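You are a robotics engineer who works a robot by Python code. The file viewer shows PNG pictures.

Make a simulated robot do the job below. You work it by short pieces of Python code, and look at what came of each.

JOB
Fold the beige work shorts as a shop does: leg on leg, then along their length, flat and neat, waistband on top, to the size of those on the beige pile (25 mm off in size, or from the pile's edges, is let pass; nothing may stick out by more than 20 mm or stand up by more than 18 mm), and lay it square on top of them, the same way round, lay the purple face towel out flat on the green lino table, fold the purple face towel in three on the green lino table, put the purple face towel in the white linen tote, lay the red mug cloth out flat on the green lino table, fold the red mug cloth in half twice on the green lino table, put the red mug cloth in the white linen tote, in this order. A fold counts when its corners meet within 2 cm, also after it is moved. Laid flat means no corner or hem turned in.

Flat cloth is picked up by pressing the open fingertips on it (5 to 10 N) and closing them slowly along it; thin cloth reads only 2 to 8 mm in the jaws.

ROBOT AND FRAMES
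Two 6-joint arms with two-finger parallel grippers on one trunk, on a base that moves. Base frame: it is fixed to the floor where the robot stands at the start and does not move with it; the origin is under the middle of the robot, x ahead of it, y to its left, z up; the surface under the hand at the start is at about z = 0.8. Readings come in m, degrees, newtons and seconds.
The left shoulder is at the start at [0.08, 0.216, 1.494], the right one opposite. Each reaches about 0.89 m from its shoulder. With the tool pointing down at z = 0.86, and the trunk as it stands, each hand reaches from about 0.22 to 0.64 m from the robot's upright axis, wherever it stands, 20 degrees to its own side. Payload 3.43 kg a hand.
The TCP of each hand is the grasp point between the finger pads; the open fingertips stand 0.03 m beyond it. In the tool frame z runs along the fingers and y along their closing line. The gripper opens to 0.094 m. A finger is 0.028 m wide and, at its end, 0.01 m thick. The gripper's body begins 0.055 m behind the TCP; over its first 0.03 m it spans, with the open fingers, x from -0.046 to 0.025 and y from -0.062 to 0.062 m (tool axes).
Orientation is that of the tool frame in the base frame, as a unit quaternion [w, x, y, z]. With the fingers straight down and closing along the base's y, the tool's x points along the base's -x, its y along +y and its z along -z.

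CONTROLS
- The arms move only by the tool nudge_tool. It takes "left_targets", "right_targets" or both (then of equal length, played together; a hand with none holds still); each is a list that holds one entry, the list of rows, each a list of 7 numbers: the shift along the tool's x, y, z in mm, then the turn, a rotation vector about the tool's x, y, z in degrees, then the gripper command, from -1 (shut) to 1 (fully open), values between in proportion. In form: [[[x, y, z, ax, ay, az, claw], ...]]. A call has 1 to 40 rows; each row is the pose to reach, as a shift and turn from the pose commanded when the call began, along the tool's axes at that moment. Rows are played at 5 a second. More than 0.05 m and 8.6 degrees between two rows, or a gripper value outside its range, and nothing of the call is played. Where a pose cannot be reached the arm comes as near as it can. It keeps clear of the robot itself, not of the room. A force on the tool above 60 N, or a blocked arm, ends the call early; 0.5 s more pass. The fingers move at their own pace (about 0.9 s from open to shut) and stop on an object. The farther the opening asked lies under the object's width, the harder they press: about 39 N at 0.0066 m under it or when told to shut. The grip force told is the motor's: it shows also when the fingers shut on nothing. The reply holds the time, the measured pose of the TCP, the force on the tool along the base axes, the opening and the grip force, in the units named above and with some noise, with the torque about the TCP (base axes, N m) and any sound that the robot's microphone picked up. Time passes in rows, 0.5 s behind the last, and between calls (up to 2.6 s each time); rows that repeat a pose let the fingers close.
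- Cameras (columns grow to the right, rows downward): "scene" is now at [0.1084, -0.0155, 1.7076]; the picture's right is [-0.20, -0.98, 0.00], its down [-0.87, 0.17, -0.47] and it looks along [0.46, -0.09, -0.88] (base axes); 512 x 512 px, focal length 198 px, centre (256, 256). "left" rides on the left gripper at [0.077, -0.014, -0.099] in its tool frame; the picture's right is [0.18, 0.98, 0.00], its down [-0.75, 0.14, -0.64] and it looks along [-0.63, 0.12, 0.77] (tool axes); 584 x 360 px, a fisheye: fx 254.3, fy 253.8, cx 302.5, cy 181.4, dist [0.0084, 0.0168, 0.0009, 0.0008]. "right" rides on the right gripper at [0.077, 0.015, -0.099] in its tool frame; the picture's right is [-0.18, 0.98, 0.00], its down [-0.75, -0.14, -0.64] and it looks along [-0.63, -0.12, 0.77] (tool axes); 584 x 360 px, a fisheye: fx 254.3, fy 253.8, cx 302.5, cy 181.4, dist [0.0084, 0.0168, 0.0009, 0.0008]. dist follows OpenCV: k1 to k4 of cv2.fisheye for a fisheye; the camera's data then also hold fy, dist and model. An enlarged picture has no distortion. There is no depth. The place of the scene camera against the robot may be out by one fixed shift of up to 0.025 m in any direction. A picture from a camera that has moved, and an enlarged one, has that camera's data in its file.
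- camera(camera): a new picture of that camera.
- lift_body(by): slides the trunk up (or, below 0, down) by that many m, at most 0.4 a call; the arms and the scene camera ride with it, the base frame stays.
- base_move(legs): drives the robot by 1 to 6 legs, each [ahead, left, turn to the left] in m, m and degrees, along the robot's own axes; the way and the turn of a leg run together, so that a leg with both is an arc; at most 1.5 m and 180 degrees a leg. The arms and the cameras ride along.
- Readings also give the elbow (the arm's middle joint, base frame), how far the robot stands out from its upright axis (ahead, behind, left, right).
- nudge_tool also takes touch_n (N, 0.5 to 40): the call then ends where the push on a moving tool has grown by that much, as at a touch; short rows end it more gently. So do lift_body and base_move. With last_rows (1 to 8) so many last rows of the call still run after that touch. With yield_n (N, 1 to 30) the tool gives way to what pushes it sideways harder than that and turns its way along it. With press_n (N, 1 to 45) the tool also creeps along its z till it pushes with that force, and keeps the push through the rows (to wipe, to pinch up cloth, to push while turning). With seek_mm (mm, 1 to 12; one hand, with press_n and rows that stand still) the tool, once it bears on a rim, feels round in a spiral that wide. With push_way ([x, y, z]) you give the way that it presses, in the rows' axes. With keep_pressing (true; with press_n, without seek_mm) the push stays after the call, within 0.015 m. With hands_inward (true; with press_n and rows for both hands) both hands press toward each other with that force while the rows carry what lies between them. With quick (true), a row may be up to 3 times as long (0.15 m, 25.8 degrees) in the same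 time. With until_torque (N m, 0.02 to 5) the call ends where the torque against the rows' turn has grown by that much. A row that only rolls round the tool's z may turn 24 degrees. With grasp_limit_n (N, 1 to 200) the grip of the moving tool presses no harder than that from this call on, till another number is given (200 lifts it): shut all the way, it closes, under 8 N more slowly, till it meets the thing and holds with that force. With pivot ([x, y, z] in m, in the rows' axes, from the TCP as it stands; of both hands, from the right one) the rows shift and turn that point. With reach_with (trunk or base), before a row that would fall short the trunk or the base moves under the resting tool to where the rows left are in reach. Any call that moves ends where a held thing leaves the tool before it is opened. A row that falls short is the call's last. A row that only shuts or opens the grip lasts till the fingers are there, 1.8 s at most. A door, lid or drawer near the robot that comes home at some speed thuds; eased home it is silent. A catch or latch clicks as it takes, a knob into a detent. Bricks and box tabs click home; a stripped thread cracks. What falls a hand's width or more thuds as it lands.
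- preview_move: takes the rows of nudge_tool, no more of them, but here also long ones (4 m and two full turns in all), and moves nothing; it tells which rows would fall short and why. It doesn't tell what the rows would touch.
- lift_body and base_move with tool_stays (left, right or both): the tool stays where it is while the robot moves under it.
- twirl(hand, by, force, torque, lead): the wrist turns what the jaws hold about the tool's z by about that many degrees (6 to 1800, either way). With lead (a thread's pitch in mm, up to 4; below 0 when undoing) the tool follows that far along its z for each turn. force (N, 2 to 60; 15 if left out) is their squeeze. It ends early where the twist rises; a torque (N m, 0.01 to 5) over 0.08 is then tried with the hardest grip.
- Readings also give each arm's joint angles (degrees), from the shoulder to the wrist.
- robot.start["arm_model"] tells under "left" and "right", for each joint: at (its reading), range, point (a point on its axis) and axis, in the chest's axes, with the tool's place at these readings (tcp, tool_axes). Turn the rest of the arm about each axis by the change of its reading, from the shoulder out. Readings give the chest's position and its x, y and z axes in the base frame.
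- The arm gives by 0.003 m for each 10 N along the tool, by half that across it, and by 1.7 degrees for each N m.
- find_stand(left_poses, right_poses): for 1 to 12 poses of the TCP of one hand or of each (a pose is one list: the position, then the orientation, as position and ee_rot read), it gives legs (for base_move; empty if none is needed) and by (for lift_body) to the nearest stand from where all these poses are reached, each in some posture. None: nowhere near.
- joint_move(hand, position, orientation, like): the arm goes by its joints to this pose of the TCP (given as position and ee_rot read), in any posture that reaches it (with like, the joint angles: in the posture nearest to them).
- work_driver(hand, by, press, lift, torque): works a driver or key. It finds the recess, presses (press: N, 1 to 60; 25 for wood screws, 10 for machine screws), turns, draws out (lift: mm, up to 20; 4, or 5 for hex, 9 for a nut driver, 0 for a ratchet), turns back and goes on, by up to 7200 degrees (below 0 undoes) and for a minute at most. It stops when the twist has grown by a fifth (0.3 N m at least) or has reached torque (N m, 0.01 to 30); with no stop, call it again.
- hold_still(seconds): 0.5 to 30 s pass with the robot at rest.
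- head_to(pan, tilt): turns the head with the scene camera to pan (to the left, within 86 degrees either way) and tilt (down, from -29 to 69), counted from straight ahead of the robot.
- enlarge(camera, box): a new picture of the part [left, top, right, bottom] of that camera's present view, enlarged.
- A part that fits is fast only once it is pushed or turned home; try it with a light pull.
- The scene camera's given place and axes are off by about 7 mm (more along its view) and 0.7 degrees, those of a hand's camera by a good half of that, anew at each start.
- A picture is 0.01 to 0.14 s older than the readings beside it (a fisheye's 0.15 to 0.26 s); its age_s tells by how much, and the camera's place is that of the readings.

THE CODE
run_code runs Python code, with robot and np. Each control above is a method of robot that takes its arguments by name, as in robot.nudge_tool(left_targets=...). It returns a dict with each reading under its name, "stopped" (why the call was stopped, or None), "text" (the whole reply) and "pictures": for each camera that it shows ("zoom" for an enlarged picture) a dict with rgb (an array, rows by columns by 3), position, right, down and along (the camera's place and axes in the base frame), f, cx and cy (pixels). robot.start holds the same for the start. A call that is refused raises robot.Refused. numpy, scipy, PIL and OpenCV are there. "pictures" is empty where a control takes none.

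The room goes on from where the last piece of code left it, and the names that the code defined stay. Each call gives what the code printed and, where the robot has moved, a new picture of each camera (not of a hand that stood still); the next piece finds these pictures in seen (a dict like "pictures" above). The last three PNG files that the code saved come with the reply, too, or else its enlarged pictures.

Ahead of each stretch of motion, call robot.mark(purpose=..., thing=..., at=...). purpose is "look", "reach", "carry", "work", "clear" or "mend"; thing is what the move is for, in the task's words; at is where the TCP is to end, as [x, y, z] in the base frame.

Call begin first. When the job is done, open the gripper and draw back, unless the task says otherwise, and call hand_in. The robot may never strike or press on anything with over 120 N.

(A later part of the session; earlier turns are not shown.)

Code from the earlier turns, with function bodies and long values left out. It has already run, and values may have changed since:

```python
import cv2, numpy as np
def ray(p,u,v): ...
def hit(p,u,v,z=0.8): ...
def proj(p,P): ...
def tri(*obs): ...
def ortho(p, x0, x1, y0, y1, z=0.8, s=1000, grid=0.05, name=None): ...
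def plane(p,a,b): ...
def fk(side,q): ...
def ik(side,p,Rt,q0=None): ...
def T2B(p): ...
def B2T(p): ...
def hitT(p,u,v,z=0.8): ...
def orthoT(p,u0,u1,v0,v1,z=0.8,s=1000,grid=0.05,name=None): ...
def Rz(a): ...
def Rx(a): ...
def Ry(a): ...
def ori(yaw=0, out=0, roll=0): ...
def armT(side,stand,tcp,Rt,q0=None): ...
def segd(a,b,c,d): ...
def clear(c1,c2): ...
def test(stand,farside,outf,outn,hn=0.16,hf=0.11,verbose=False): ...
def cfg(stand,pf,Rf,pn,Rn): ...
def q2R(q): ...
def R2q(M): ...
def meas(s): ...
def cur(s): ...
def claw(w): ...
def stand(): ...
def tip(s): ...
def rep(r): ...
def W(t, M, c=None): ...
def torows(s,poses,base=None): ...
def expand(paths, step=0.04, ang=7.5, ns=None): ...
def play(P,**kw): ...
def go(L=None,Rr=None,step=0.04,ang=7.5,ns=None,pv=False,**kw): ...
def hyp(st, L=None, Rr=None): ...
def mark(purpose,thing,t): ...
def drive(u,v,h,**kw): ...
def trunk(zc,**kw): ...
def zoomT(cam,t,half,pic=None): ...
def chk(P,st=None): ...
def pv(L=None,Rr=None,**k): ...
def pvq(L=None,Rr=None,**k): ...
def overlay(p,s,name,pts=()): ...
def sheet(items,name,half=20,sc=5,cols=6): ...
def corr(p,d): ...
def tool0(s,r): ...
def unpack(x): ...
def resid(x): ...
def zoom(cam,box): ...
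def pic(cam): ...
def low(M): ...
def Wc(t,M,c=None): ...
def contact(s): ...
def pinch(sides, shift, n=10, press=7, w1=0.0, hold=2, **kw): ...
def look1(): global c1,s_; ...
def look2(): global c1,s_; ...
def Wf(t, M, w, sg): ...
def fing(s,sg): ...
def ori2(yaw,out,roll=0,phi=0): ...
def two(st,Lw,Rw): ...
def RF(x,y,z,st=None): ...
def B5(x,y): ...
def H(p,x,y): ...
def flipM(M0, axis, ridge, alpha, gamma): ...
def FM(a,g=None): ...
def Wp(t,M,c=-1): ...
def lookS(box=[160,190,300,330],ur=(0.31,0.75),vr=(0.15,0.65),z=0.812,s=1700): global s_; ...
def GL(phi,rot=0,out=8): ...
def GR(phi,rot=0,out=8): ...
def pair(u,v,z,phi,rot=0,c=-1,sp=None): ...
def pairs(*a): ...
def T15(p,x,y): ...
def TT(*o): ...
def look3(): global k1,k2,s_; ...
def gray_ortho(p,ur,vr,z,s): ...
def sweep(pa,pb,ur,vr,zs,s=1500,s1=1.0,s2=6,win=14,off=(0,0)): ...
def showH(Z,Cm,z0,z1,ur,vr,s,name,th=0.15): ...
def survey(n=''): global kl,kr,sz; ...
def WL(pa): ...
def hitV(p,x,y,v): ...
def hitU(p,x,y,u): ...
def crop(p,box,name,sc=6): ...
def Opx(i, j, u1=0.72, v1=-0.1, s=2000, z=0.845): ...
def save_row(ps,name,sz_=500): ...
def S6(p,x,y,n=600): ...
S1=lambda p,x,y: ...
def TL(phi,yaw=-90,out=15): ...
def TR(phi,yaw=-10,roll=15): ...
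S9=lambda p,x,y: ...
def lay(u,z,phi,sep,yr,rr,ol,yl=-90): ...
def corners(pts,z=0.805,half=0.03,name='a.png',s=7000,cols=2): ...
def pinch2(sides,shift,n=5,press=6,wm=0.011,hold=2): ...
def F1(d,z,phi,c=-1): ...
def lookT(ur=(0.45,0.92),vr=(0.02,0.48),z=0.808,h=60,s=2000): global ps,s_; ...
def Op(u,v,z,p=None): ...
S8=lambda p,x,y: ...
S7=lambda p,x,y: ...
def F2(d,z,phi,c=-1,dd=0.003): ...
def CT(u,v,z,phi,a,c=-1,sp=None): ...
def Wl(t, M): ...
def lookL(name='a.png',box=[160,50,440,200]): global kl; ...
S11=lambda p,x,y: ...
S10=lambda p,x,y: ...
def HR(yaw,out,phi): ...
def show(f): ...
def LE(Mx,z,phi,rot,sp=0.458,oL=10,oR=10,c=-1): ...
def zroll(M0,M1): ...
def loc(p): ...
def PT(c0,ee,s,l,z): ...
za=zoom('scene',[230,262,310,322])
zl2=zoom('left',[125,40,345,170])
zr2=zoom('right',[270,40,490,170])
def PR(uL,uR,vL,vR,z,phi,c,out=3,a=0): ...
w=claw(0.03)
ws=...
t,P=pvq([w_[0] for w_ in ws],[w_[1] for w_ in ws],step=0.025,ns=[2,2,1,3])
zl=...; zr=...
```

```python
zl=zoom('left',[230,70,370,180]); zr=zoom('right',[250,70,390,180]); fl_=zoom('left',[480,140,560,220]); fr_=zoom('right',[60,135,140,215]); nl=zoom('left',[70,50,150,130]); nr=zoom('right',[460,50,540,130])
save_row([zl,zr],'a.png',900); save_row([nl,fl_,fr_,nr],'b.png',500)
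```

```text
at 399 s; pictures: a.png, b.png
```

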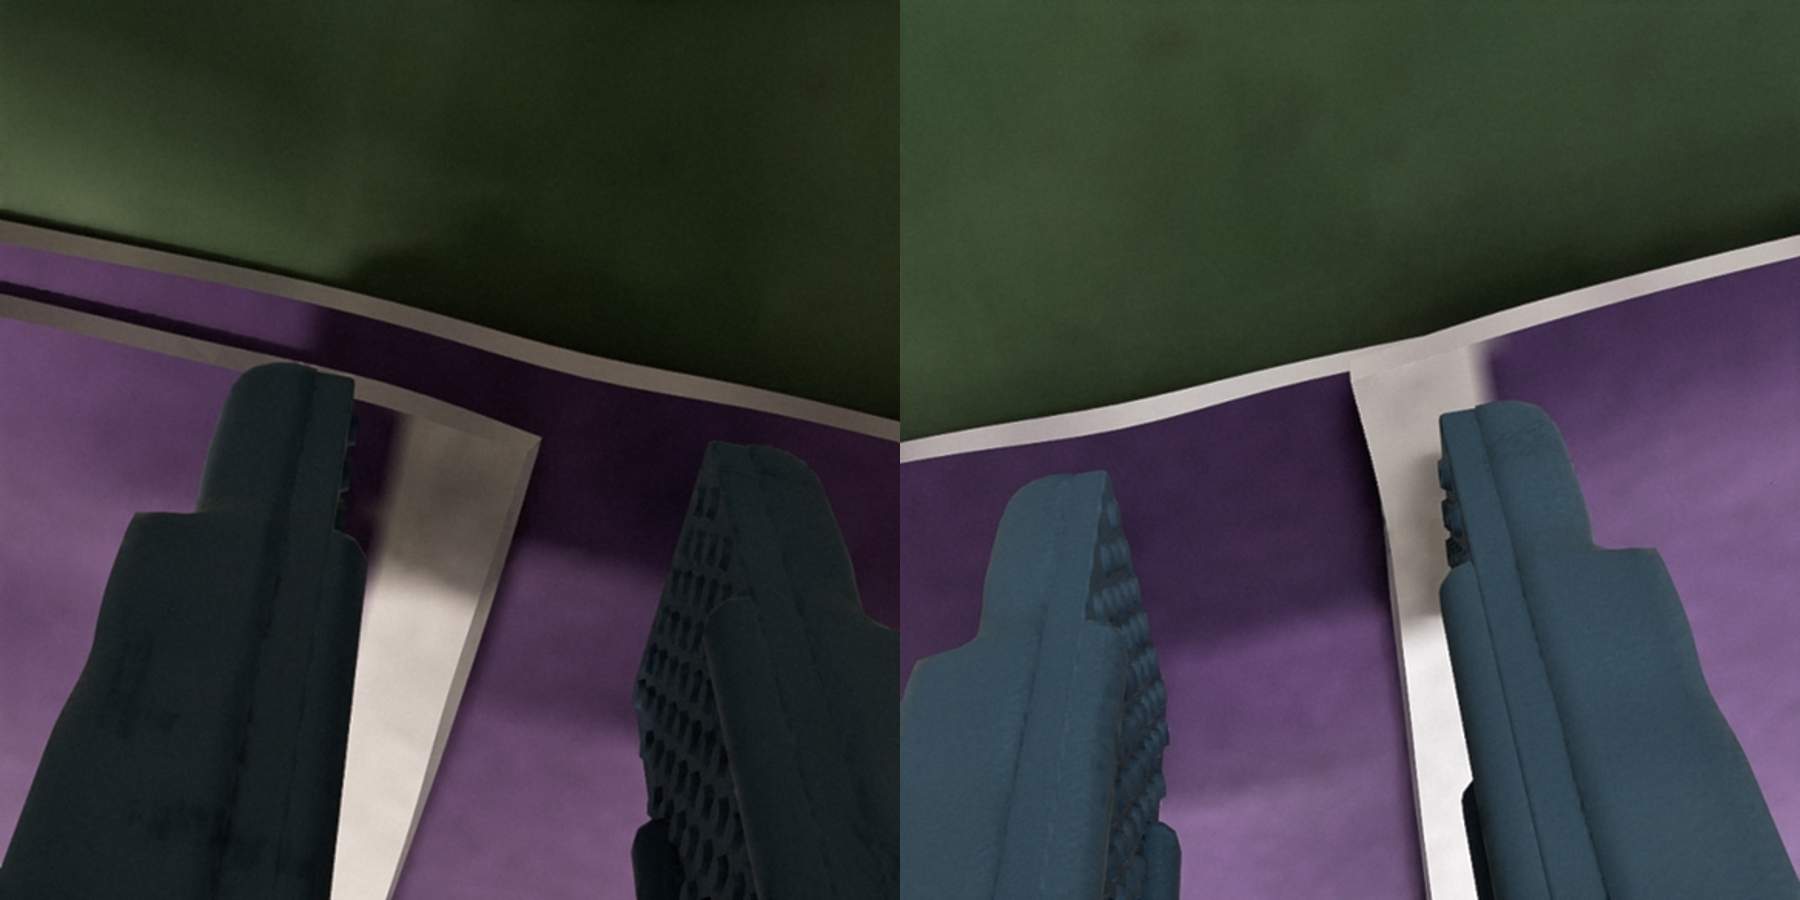

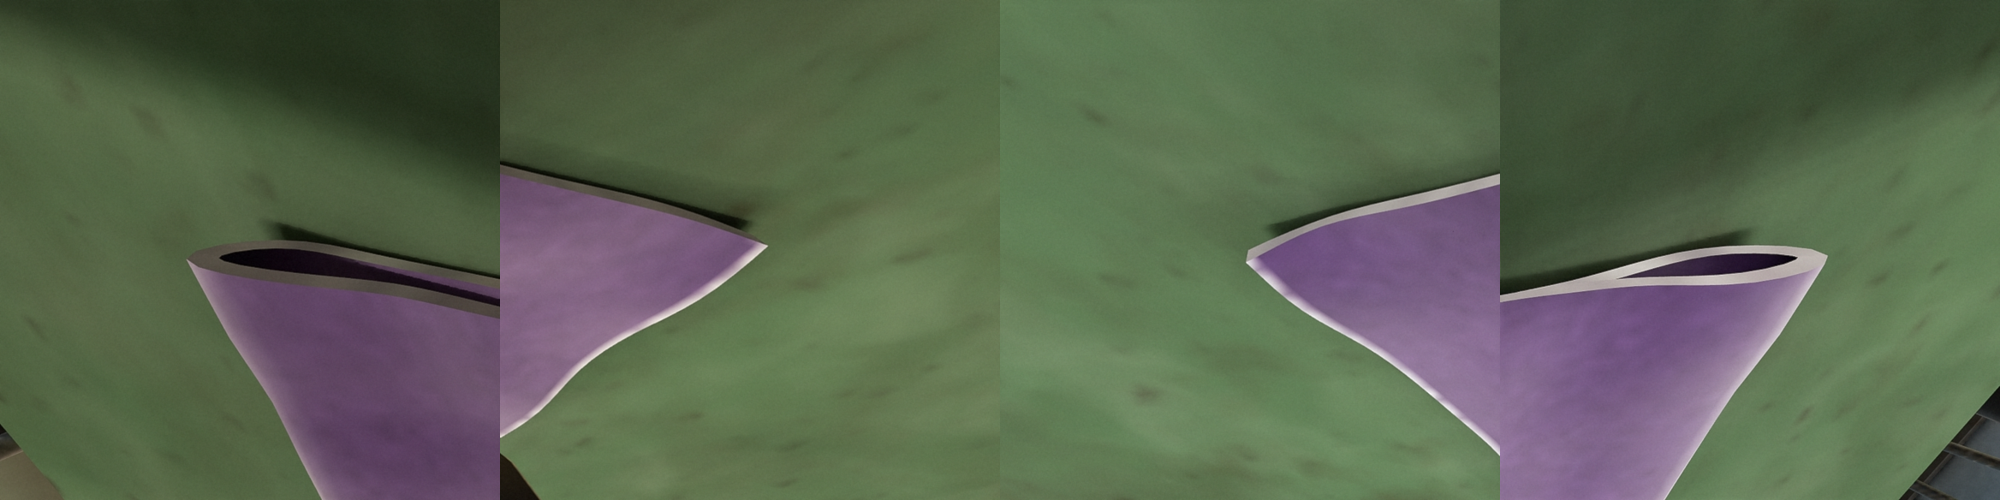

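```python
for z in (0.811,0.814): print('hem L',hitT(*S6(zl,541,438,900),z),'R',hitT(*S6(zr,451,378,900),z))
print('bottom edge L',hitT(*S6(zl,540,365,900),0.805),hitT(*S6(zl,100,268,900),0.805),'R',hitT(*S6(zr,300,404,900),0.805))
for z in (0.805,0.809): print('far',hitT(*S6(fl_,267,246,500),z),hitT(*S6(fr_,247,262,500),z))
for z in (0.811,0.815): print('nose',hitT(*S6(nl,188,262,500),z),hitT(*S6(nr,328,257,500),z))
print(TT(S6(fl_,267,246,500),Op(0.765,0.326,0.81)),TT(S6(fr_,247,262,500),Op(0.757,0.031,0.81)))
print(TT(S6(nl,188,262,500),Op(0.4415,0.328,0.81)),TT(S6(nr,328,257,500),Op(0.431,0.029,0.81)))
print([fing(s,k) for s in ('left','right') for k in (1,-1)])
```

```text
hem L [0.598 0.326 0.811] R [0.584 0.031 0.811]
hem L [0.598 0.328 0.814] R [0.584 0.029 0.814]
bottom edge L [0.597 0.33  0.805] [0.555 0.33  0.805] R [0.599 0.033 0.805]
far [0.772 0.327 0.805] [0.768 0.038 0.805]
far [0.766 0.329 0.809] [0.763 0.035 0.809]
nose [0.434 0.323 0.811] [0.425 0.035 0.811]
nose [0.439 0.325 0.815] [0.431 0.033 0.815]
(array([0.768, 0.328, 0.806]), [[-11.0, 0.2], [-0.6, -0.9]]) (array([0.754, 0.032, 0.816]), [[3.6, -0.1], [0.3, -0.3]])
(array([0.44 , 0.326, 0.816]), [[-4.2, -4.2], [0.7, -0.2]]) (array([0.43 , 0.031, 0.815]), [[9.1, -8.5], [-1.4, -0.8]])
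[array([0.612, 0.33 , 0.814]), array([0.582, 0.33 , 0.817]), array([0.578, 0.032, 0.817]), array([0.608, 0.033, 0.813])]
at 399 s; pictures: none, as the robot has not moved
```

```python
w=claw(0.036)
ws=[PR(0.606,0.602,0.316,0.047,0.84,-5,w),PR(0.68,0.675,0.314,0.047,0.868,-4,w),PR(0.753,0.746,0.312,0.048,0.868,-4,w)]
t,P=pvq([w_[0] for w_ in ws],[w_[1] for w_ in ws],step=0.04); print(t,len(P['left']))
s2=stand().copy(); s2[3]=1.38; two(s2,*PR(0.754,0.746,0.312,0.048,0.803,-4,w)); two(s2,*PR(0.60,0.60,0.312,0.048,0.915,6,w)); two(s2,*PR(0.48,0.47,0.312,0.048,0.826,12,w))
if t.startswith('every'):
    mark('reach','purple face towel',PR(0.753,0.746,0.312,0.048,0.803,-4,w)[0][0])
    r=play(P); r=trunk(1.38)
    zl=zoom('left',[170,0,440,200]); zr=zoom('right',[170,0,440,200]); save_row([zl,zr],'b.png',900)
    lookT((0.40,0.82),(-0.04,0.38),0.810,60,2200)
```

```text
every row is in reach 5
L [ -6.  37.  46.   3. -87. -84.] 0.0 R [ -9.  36.  47.   4. -87. -81.] 0.0 clear 0.174 elb 1.11
L [  -9.    5.  114.    2. -113.  -80.] 0.0 R [ -13.    6.  113.    2. -113.  -76.] 0.0 clear 0.173 elb 1.02
L [-15. -21. 122.  -0. -89. -75.] 0.0 R [-22. -21. 122.  -2. -89. -68.] 0.0 clear 0.174 elb 1.03
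t 400.4 stopped: None | stand [ 0.133  0.167 -0.163  1.42 ]
  left tip [0.754 0.312 0.87 ] F [ 1.5 -2.1  0.2] w 0.0363 g 0.0 q [-5.9, 35.9, 0.0, 52.5, 3.3, -92.2, -83.8]
  right tip [0.746 0.047 0.869] F [1.1 1.1 1.5] w 0.0363 g 0.0 q [-8.7, 35.4, 0.0, 53.3, 3.6, -92.5, -81.4]
   left joints allow a turn about the tool's z of: [80.0, -250.0] / right joints allow a turn about the tool's z of: [250.0, -90.0]
t 401.6 stopped: None | stand [ 0.134  0.167 -0.163  1.38 ]
  left tip [0.754 0.311 0.829] F [ 1.1 -2.5  0.7] w 0.0363 g 0.1 q [-6.0, 35.8, 0.0, 52.7, 3.3, -92.2, -83.8]
  right tip [0.746 0.047 0.828] F [ 1.1 -0.5  1.6] w 0.0363 g 0.0 q [-8.7, 35.3, 0.0, 53.4, 3.6, -92.4, -81.4]
at 402 s; pictures: scene, right, left, b.png, a.png
```

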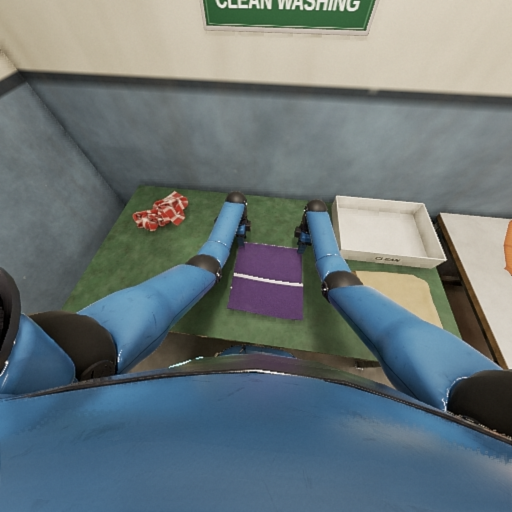

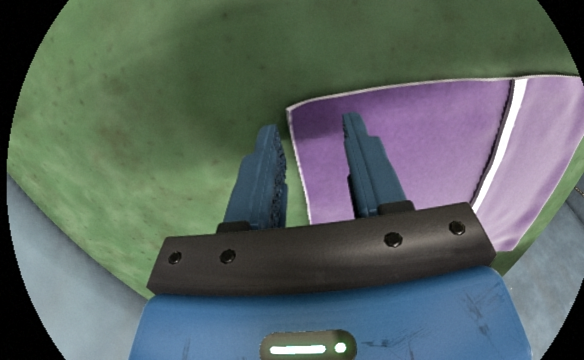

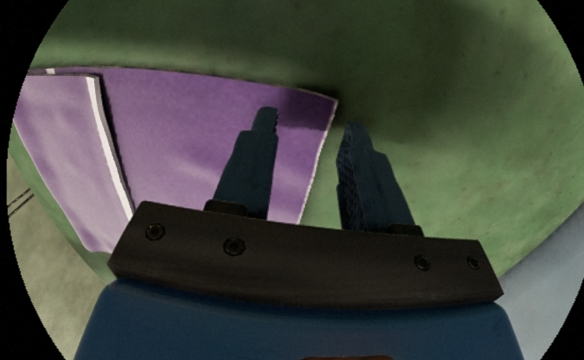

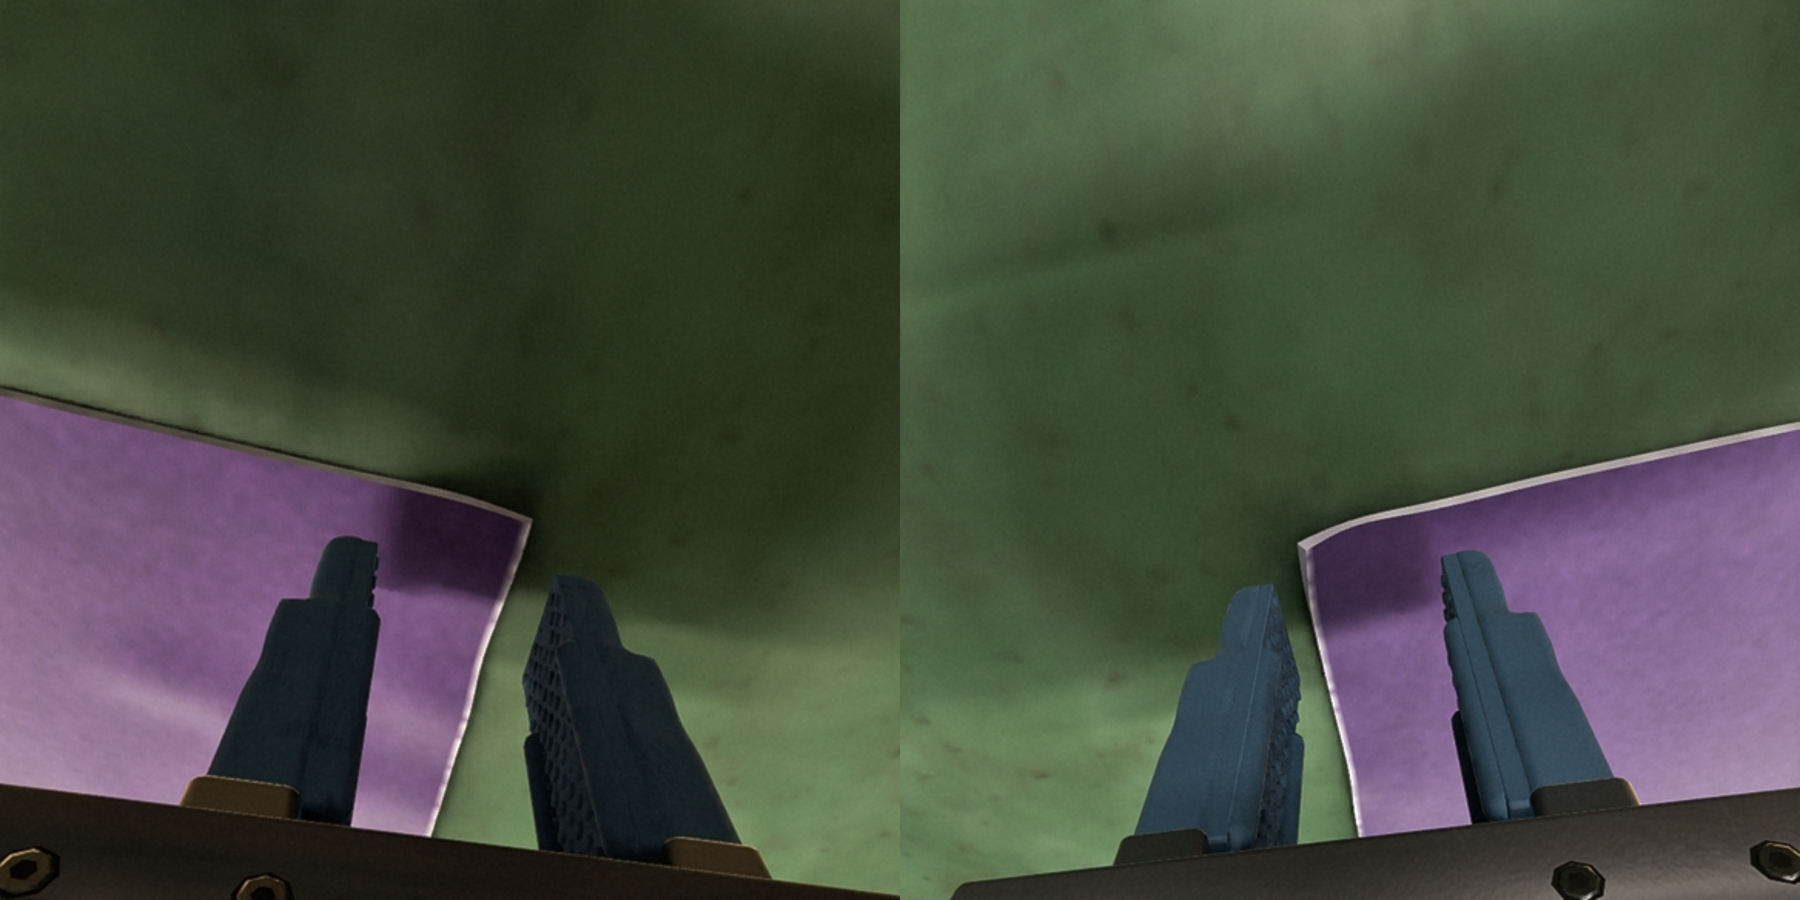

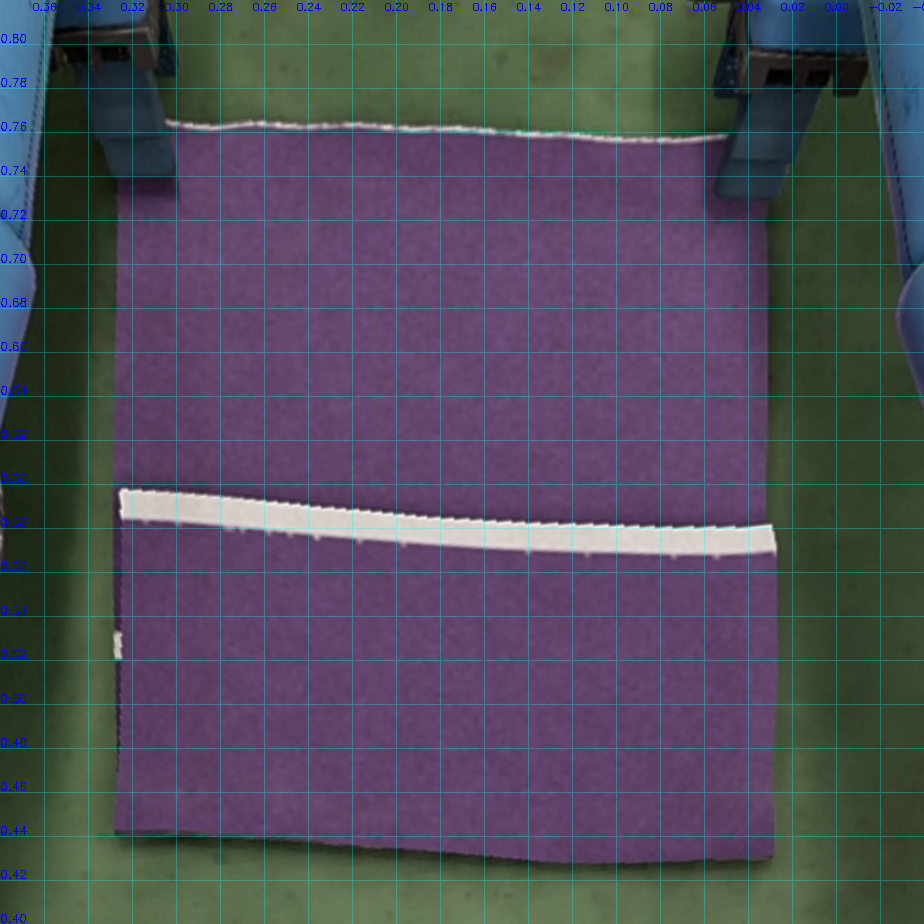

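```python
print(hitT(*S6(zl,531,519,900),0.807),hitT(*S6(zr,399,545,900),0.809))
ws=[PR(0.7535,0.747,0.312,0.048,0.813,-4,w),PR(0.7535,0.747,0.312,0.048,0.799,-4,w)]
t,P=pvq([w_[0] for w_ in ws],[w_[1] for w_ in ws],ns=[1,3]); print(t)
r=play(P,touch_n=6)
print([fing(s,k) for s in ('left','right') for k in (1,-1)])
if max(tip('left')[2],tip('right')[2])<0.8075:
    mark('work','purple face towel',cur('left')[0])
    r=pinch2(('left','right'),{'left':-16,'right':16})
zl=zoom('left',[220,50,390,200]); zr=zoom('right',[220,50,390,200]); save_row([zl,zr],'b.png',800)
```

```text
[0.767 0.329 0.807] [0.759 0.034 0.809]
every row is in reach
t 403.5 stopped: stopped in row 4 (right hand): the force on the tool changed by as much as was asked; the commanded pose now lies on the row's line, as far along as the tool got | stand [ 0.134  0.168 -0.163  1.38 ]
  left tip [0.753 0.312 0.803] F [-1.7 -3.   2.5] w 0.0363 g 0.1 q [-5.9, 37.2, 0.0, 45.6, 3.3, -86.5, -84.1]
  right tip [0.747 0.048 0.803] F [0.3 0.1 1.4] w 0.0363 g 0.0 q [-8.8, 36.5, 0.0, 46.8, 3.6, -86.8, -81.6]
   left joints allow a turn about the tool's z of: [80.0, -250.0] / right joints allow a turn about the tool's z of: [250.0, -90.0] / stopped in row 4 (right hand): the force on the tool changed by as much as was asked; the commanded pose now lies on the row's line, as far along as the tool got
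[array([0.771, 0.326, 0.801]), array([0.735, 0.326, 0.803]), array([0.729, 0.034, 0.804]), array([0.765, 0.034, 0.801])]
t 405.6 stopped: None | stand [ 0.133  0.167 -0.163  1.38 ]
  left tip [0.739 0.311 0.803] F [ 2.8 -1.4  4.4] w 0.0036 g 10.0 q [-6.1, 33.0, 0.0, 53.0, 3.3, -89.3, -83.7]
  right tip [0.733 0.049 0.804] F [3.3 0.5 5.7] w 0.0036 g 38.9 q [-9.3, 32.6, 0.0, 53.8, 3.4, -89.4, -80.9]
   left joints allow a turn about the tool's z of: [80.0, -250.0] / right joints allow a turn about the tool's z of: [250.0, -90.0]
at 406 s; pictures: scene, right, left, b.png
```

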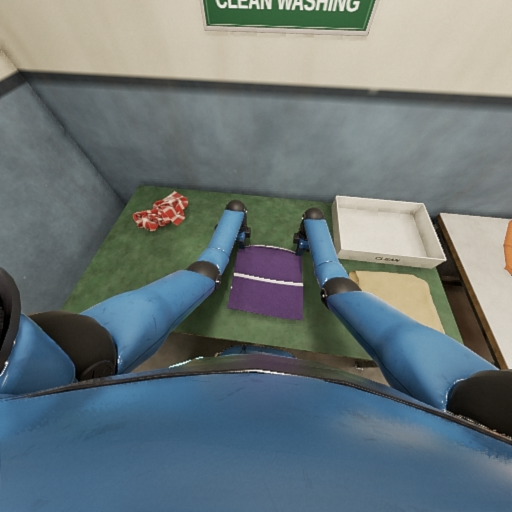

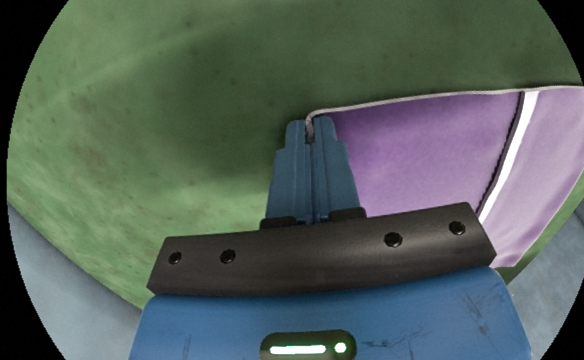

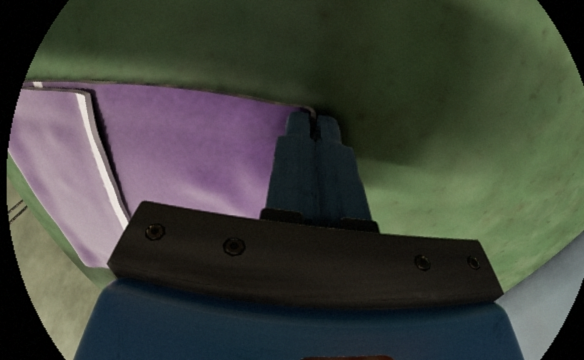

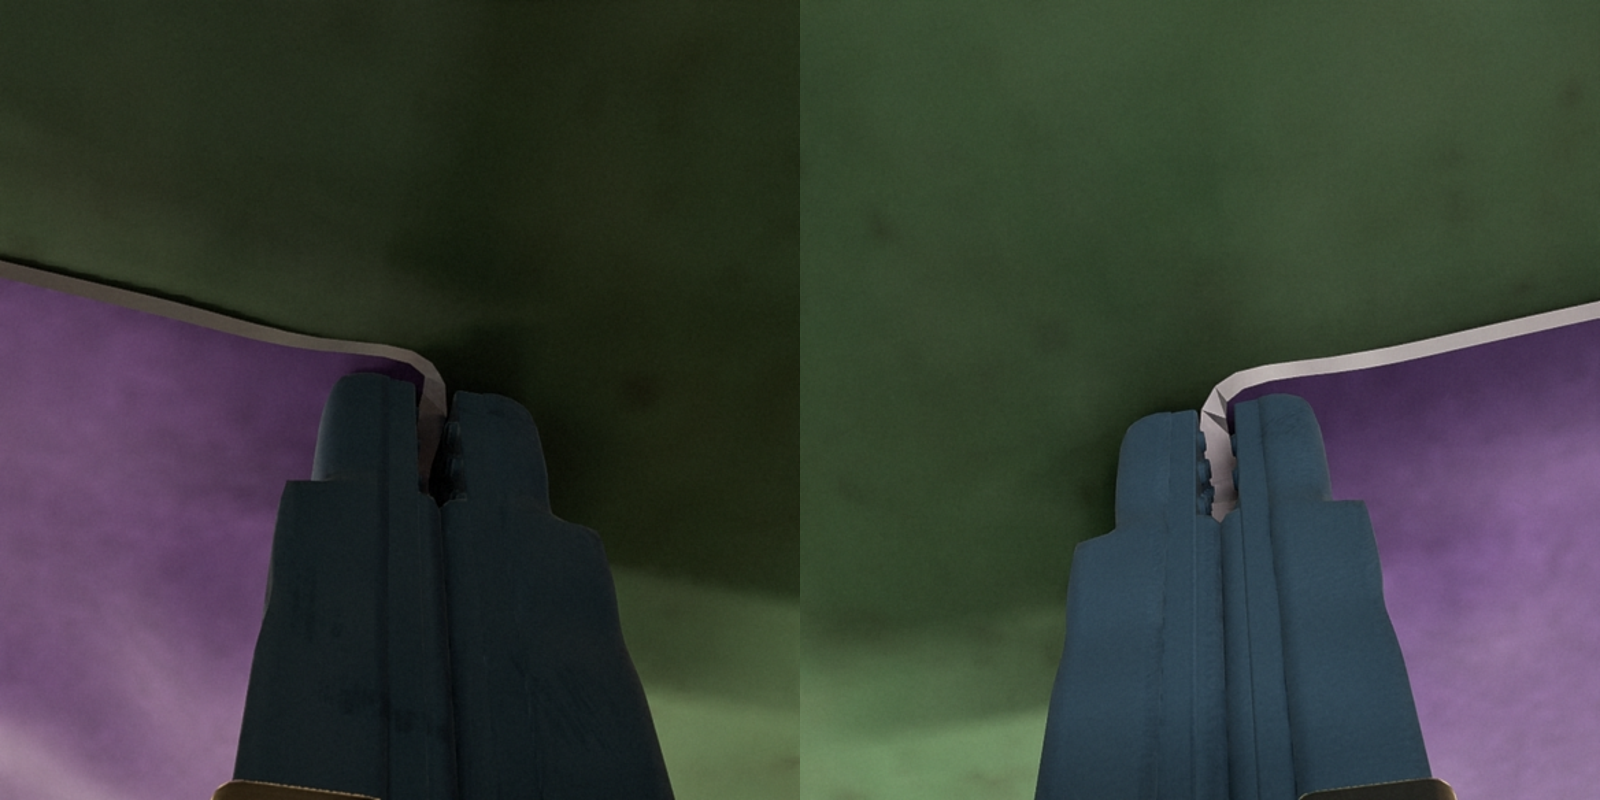

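```python
ws=[PR(0.715,0.708,0.3115,0.048,0.84,0,-1),PR(0.665,0.657,0.3115,0.0475,0.888,4,-1),PR(0.603,0.594,0.311,0.047,0.912,8,-1),PR(0.545,0.534,0.3105,0.0465,0.888,12,-1),PR(0.498,0.485,0.3105,0.046,0.842,16,-1),PR(0.489,0.476,0.3105,0.0455,0.826,17,-1)]
t,P=pvq([w_[0] for w_ in ws],[w_[1] for w_ in ws],step=0.03); print(t,len(P['left']))
if t.startswith('every'):
    mark('work','purple face towel',ws[-1][0][0])
    r=play(P)
    zl=zoom('left',[210,20,530,220]); zr=zoom('right',[80,20,400,220]); save_row([zl,zr],'b.png',1000)
    lookT((0.38,0.66),(-0.04,0.38),0.815,50,2500)
```

```text
every row is in reach 15
t 409.1 stopped: None | stand [ 0.134  0.168 -0.163  1.38 ]
  left tip [0.487 0.312 0.824] F [ 1.6 -1.5  0.7] w 0.0036 g 8.7 q [-15.5, -22.8, 0.0, 122.5, -1.3, -82.7, -74.8]
  right tip [0.474 0.045 0.825] F [1.2 0.9 0.5] w 0.0033 g 39.1 q [-22.5, -23.3, 0.0, 123.1, -3.2, -83.2, -68.0]
   left joints allow a turn about the tool's z of: [90.0, -240.0] / right joints allow a turn about the tool's z of: [240.0, -100.0]
at 409 s; pictures: scene, right, left, b.png, a.png
```

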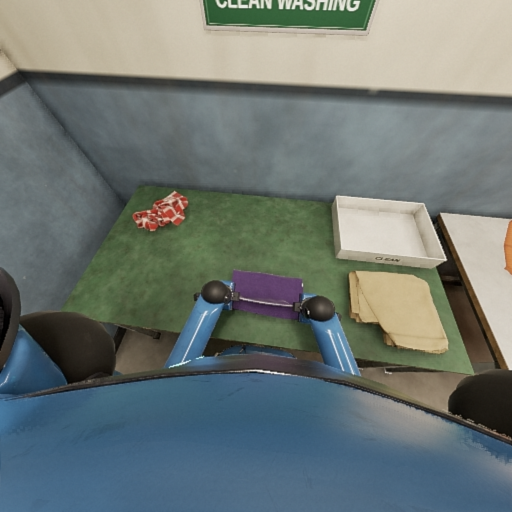

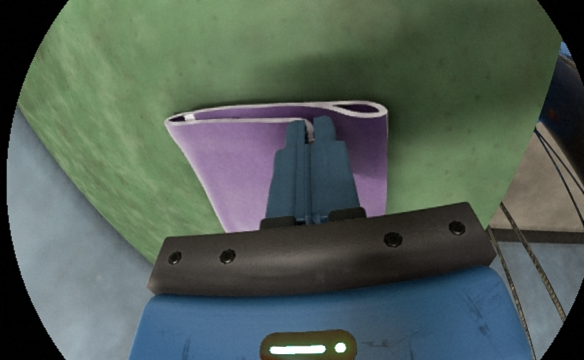

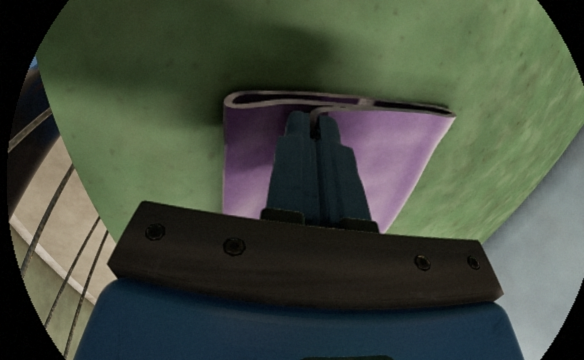

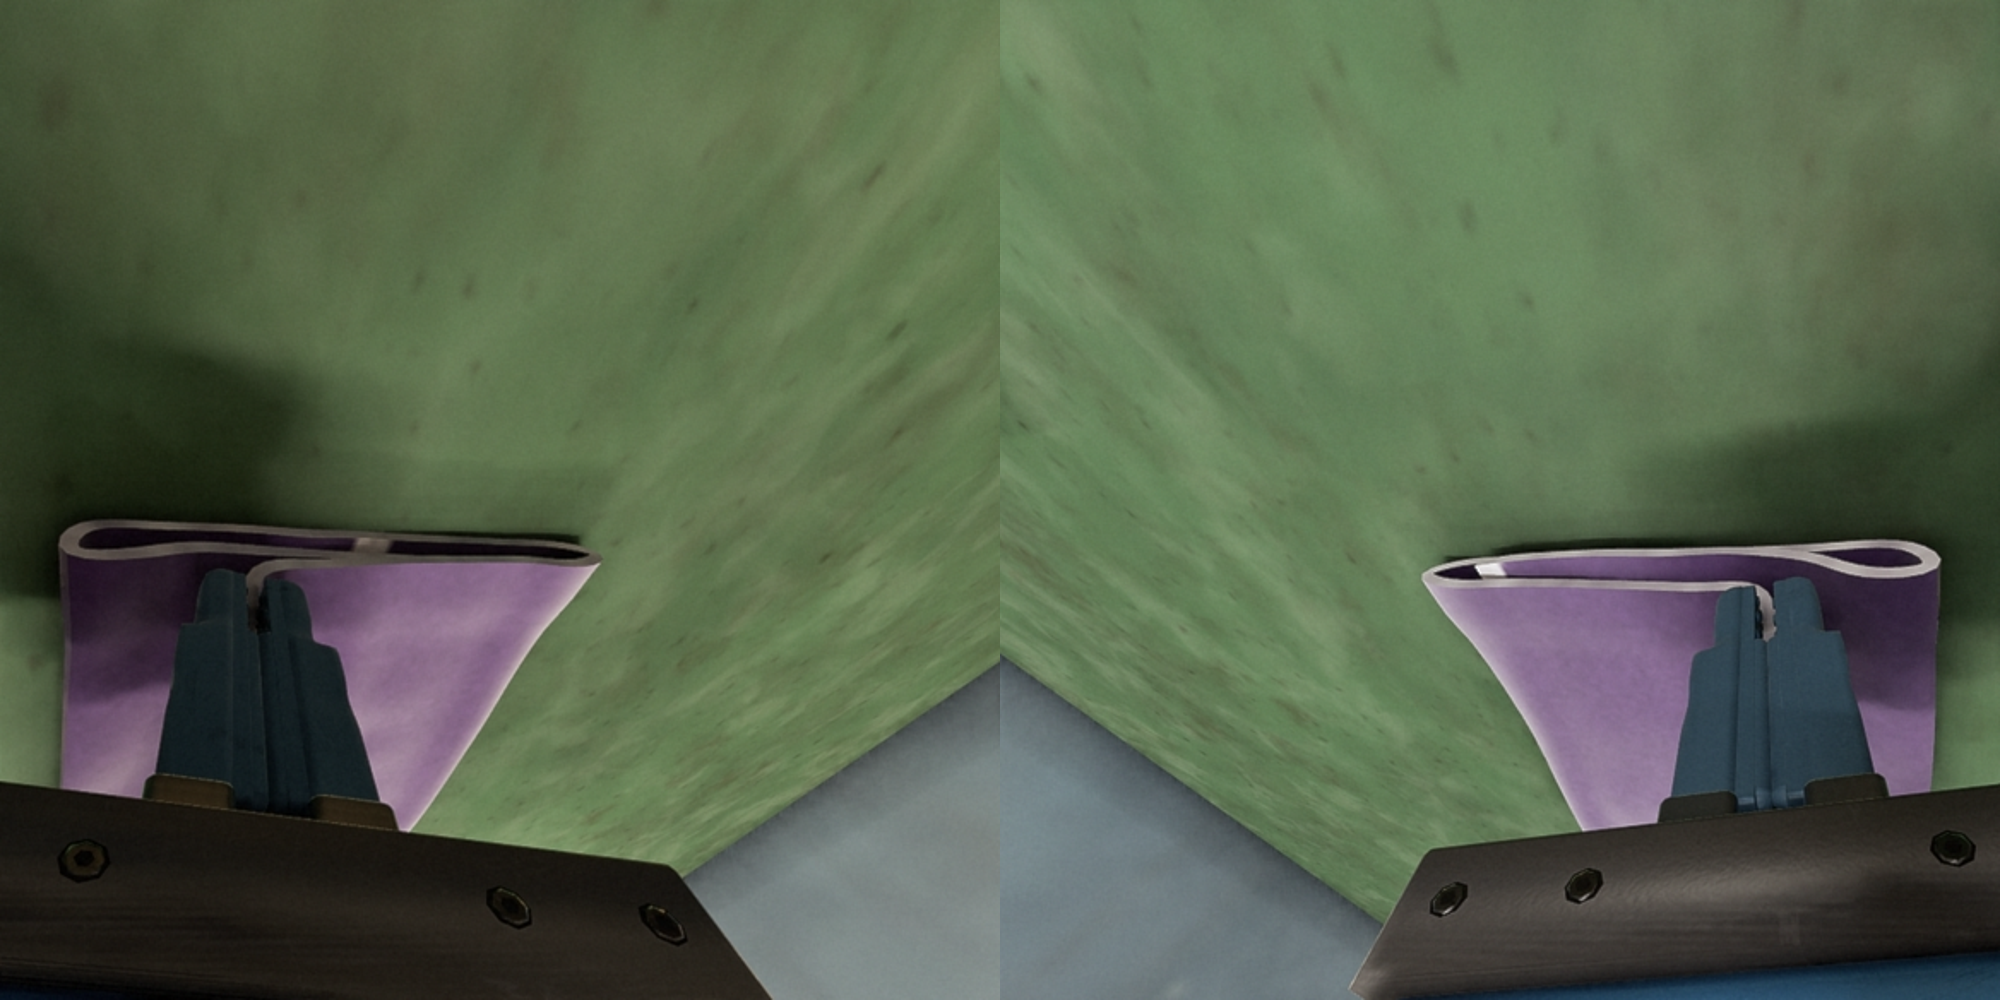

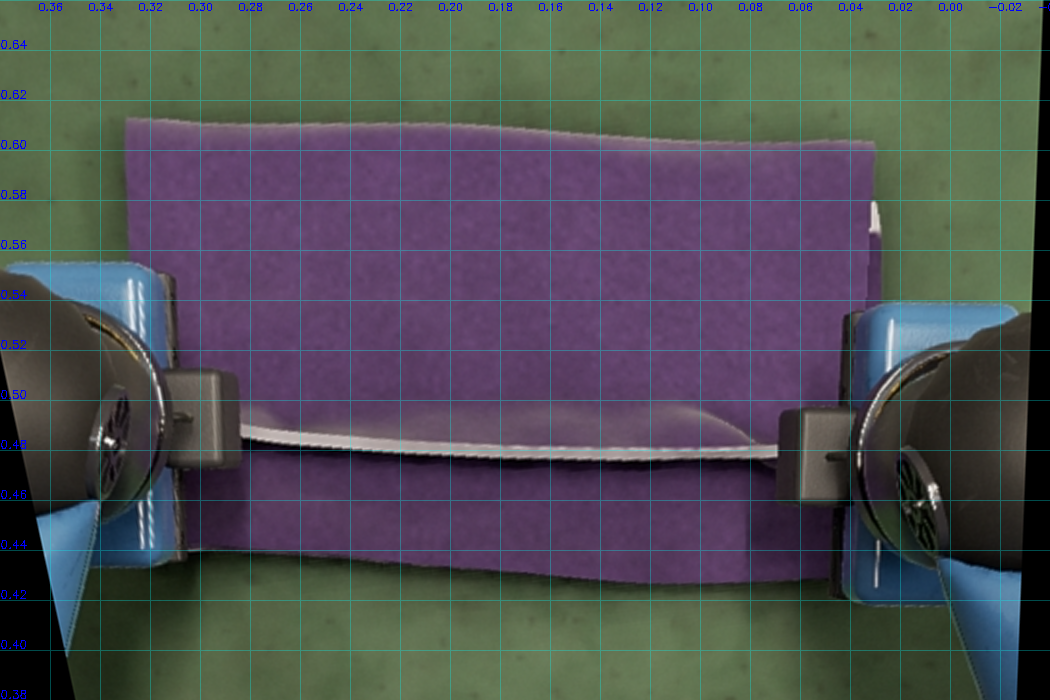

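```python
print('far nose',TT(S6(zl,601,562,1000),Op(0.613,0.330,0.815)),TT(S6(zr,422,576,1000),Op(0.6035,0.0305,0.815)))
print('inner R',TT(S6(zr,474,569,1000),Op(0.5795,0.0305,0.815)))
print('near nose',hitV(*S6(zl,59,542,1000),0.326),hitV(*S6(zr,941,562,1000),0.031))
yl=zoom('left',[400,85,470,145]); yr=zoom('right',[150,90,220,150]); xl=zoom('left',[275,90,355,160]); xr=zoom('right',[270,90,350,160])
save_row([yl,yr],'a.png',700); save_row([xl,xr],'b.png',700)
```

```text
far nose (array([0.614, 0.33 , 0.814]), [[-0.3, 0.1], [-0.1, -0.1]]) (array([0.602, 0.031, 0.817]), [[-0.7, -0.2], [-0.3, 0.3]])
inner R (array([0.58 , 0.03 , 0.815]), [[-0.0, 0.0], [0.1, 0.0]])
near nose [0.442 0.326 0.808] [0.431 0.031 0.817]
at 409 s; pictures: a.png, b.png
```

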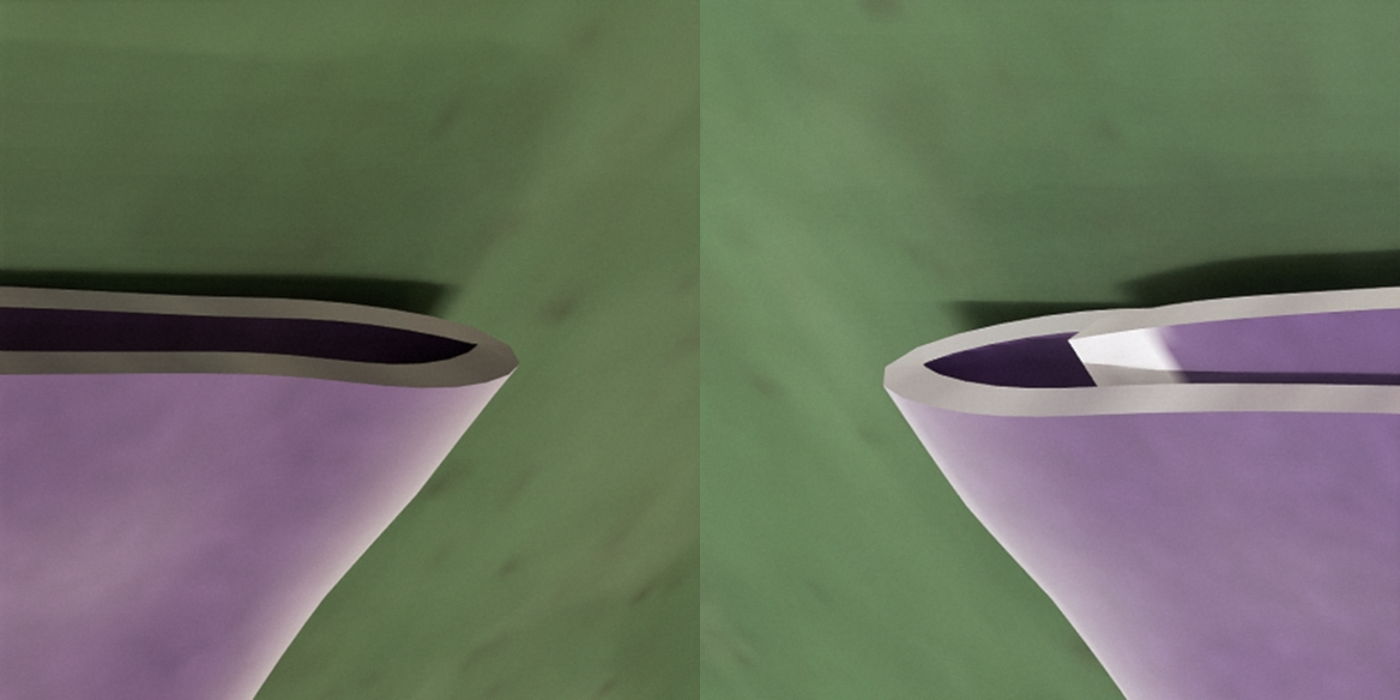

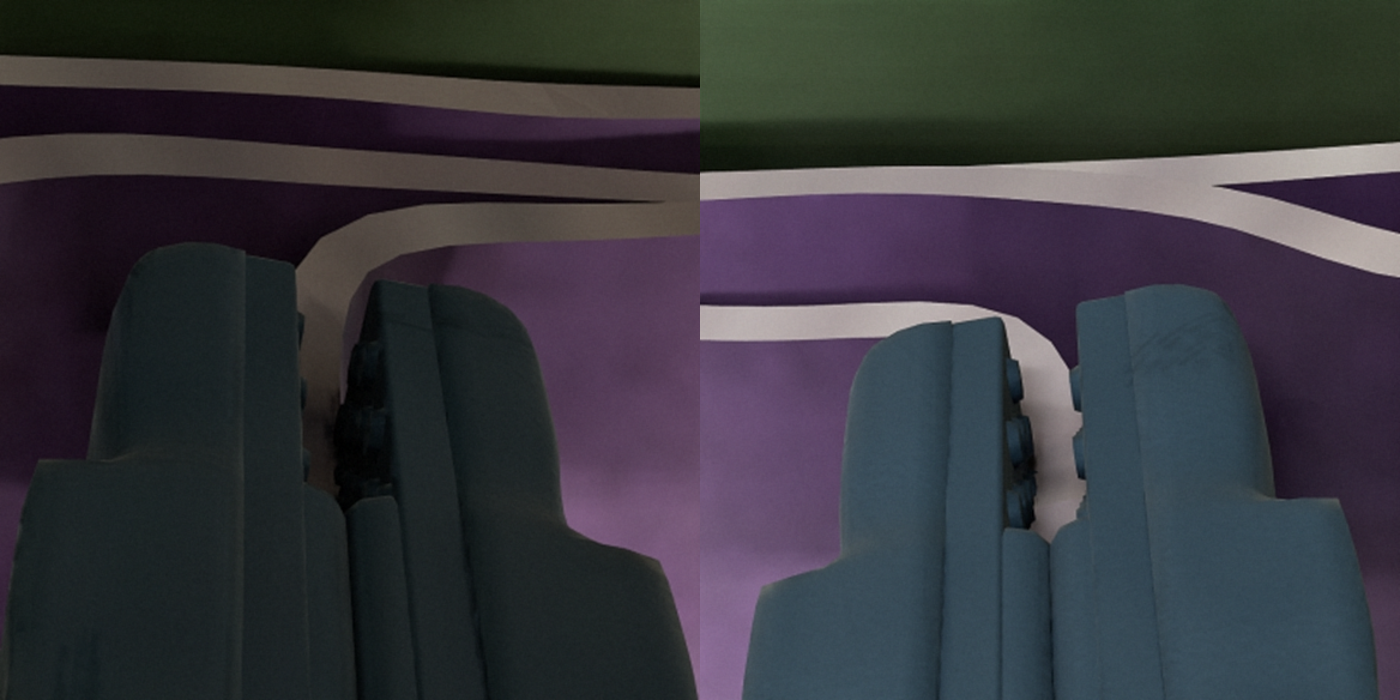

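```python
w=claw(0.03)
ws=[PR(0.482,0.463,0.311,0.0435,0.827,15,-1),PR(0.469,0.450,0.311,0.044,0.829,4,w),PR(0.469,0.450,0.311,0.044,0.829,4,w),PR(0.446,0.428,0.311,0.044,0.830,4,w),PR(0.441,0.424,0.311,0.044,0.85,7,claw(0.044))]
t,P=pvq([w_[0] for w_ in ws],[w_[1] for w_ in ws],step=0.025,ns=[2,2,1,3,1]); print(t,len(P['left']))
if t.startswith('every'):
    mark('work','purple face towel',ws[-1][0][0])
    r=play(P)
    zl=zoom('left',[250,40,530,200]); zr=zoom('right',[90,40,370,200]); save_row([zl,zr],'b.png',1000)
    lookT((0.38,0.66),(-0.04,0.38),0.815,50,2500)
```

```text
every row is in reach 9
t 411.9 stopped: None | stand [ 0.135  0.168 -0.163  1.38 ]
  left tip [0.44  0.312 0.848] F [-0.7 -1.7  1.2] w 0.0446 g 0.0 q [-16.0, -23.2, 0.0, 128.8, 1.3, -98.4, -73.9]
  right tip [0.424 0.043 0.849] F [0.6 0.3 0. ] w 0.0446 g 0.0 q [-23.3, -24.6, 0.0, 129.8, 0.5, -97.9, -66.8]
   left joints allow a turn about the tool's z of: [90.0, -240.0] / right joints allow a turn about the tool's z of: [230.0, -100.0]
at 412 s; pictures: scene, right, left, b.png, a.png
```

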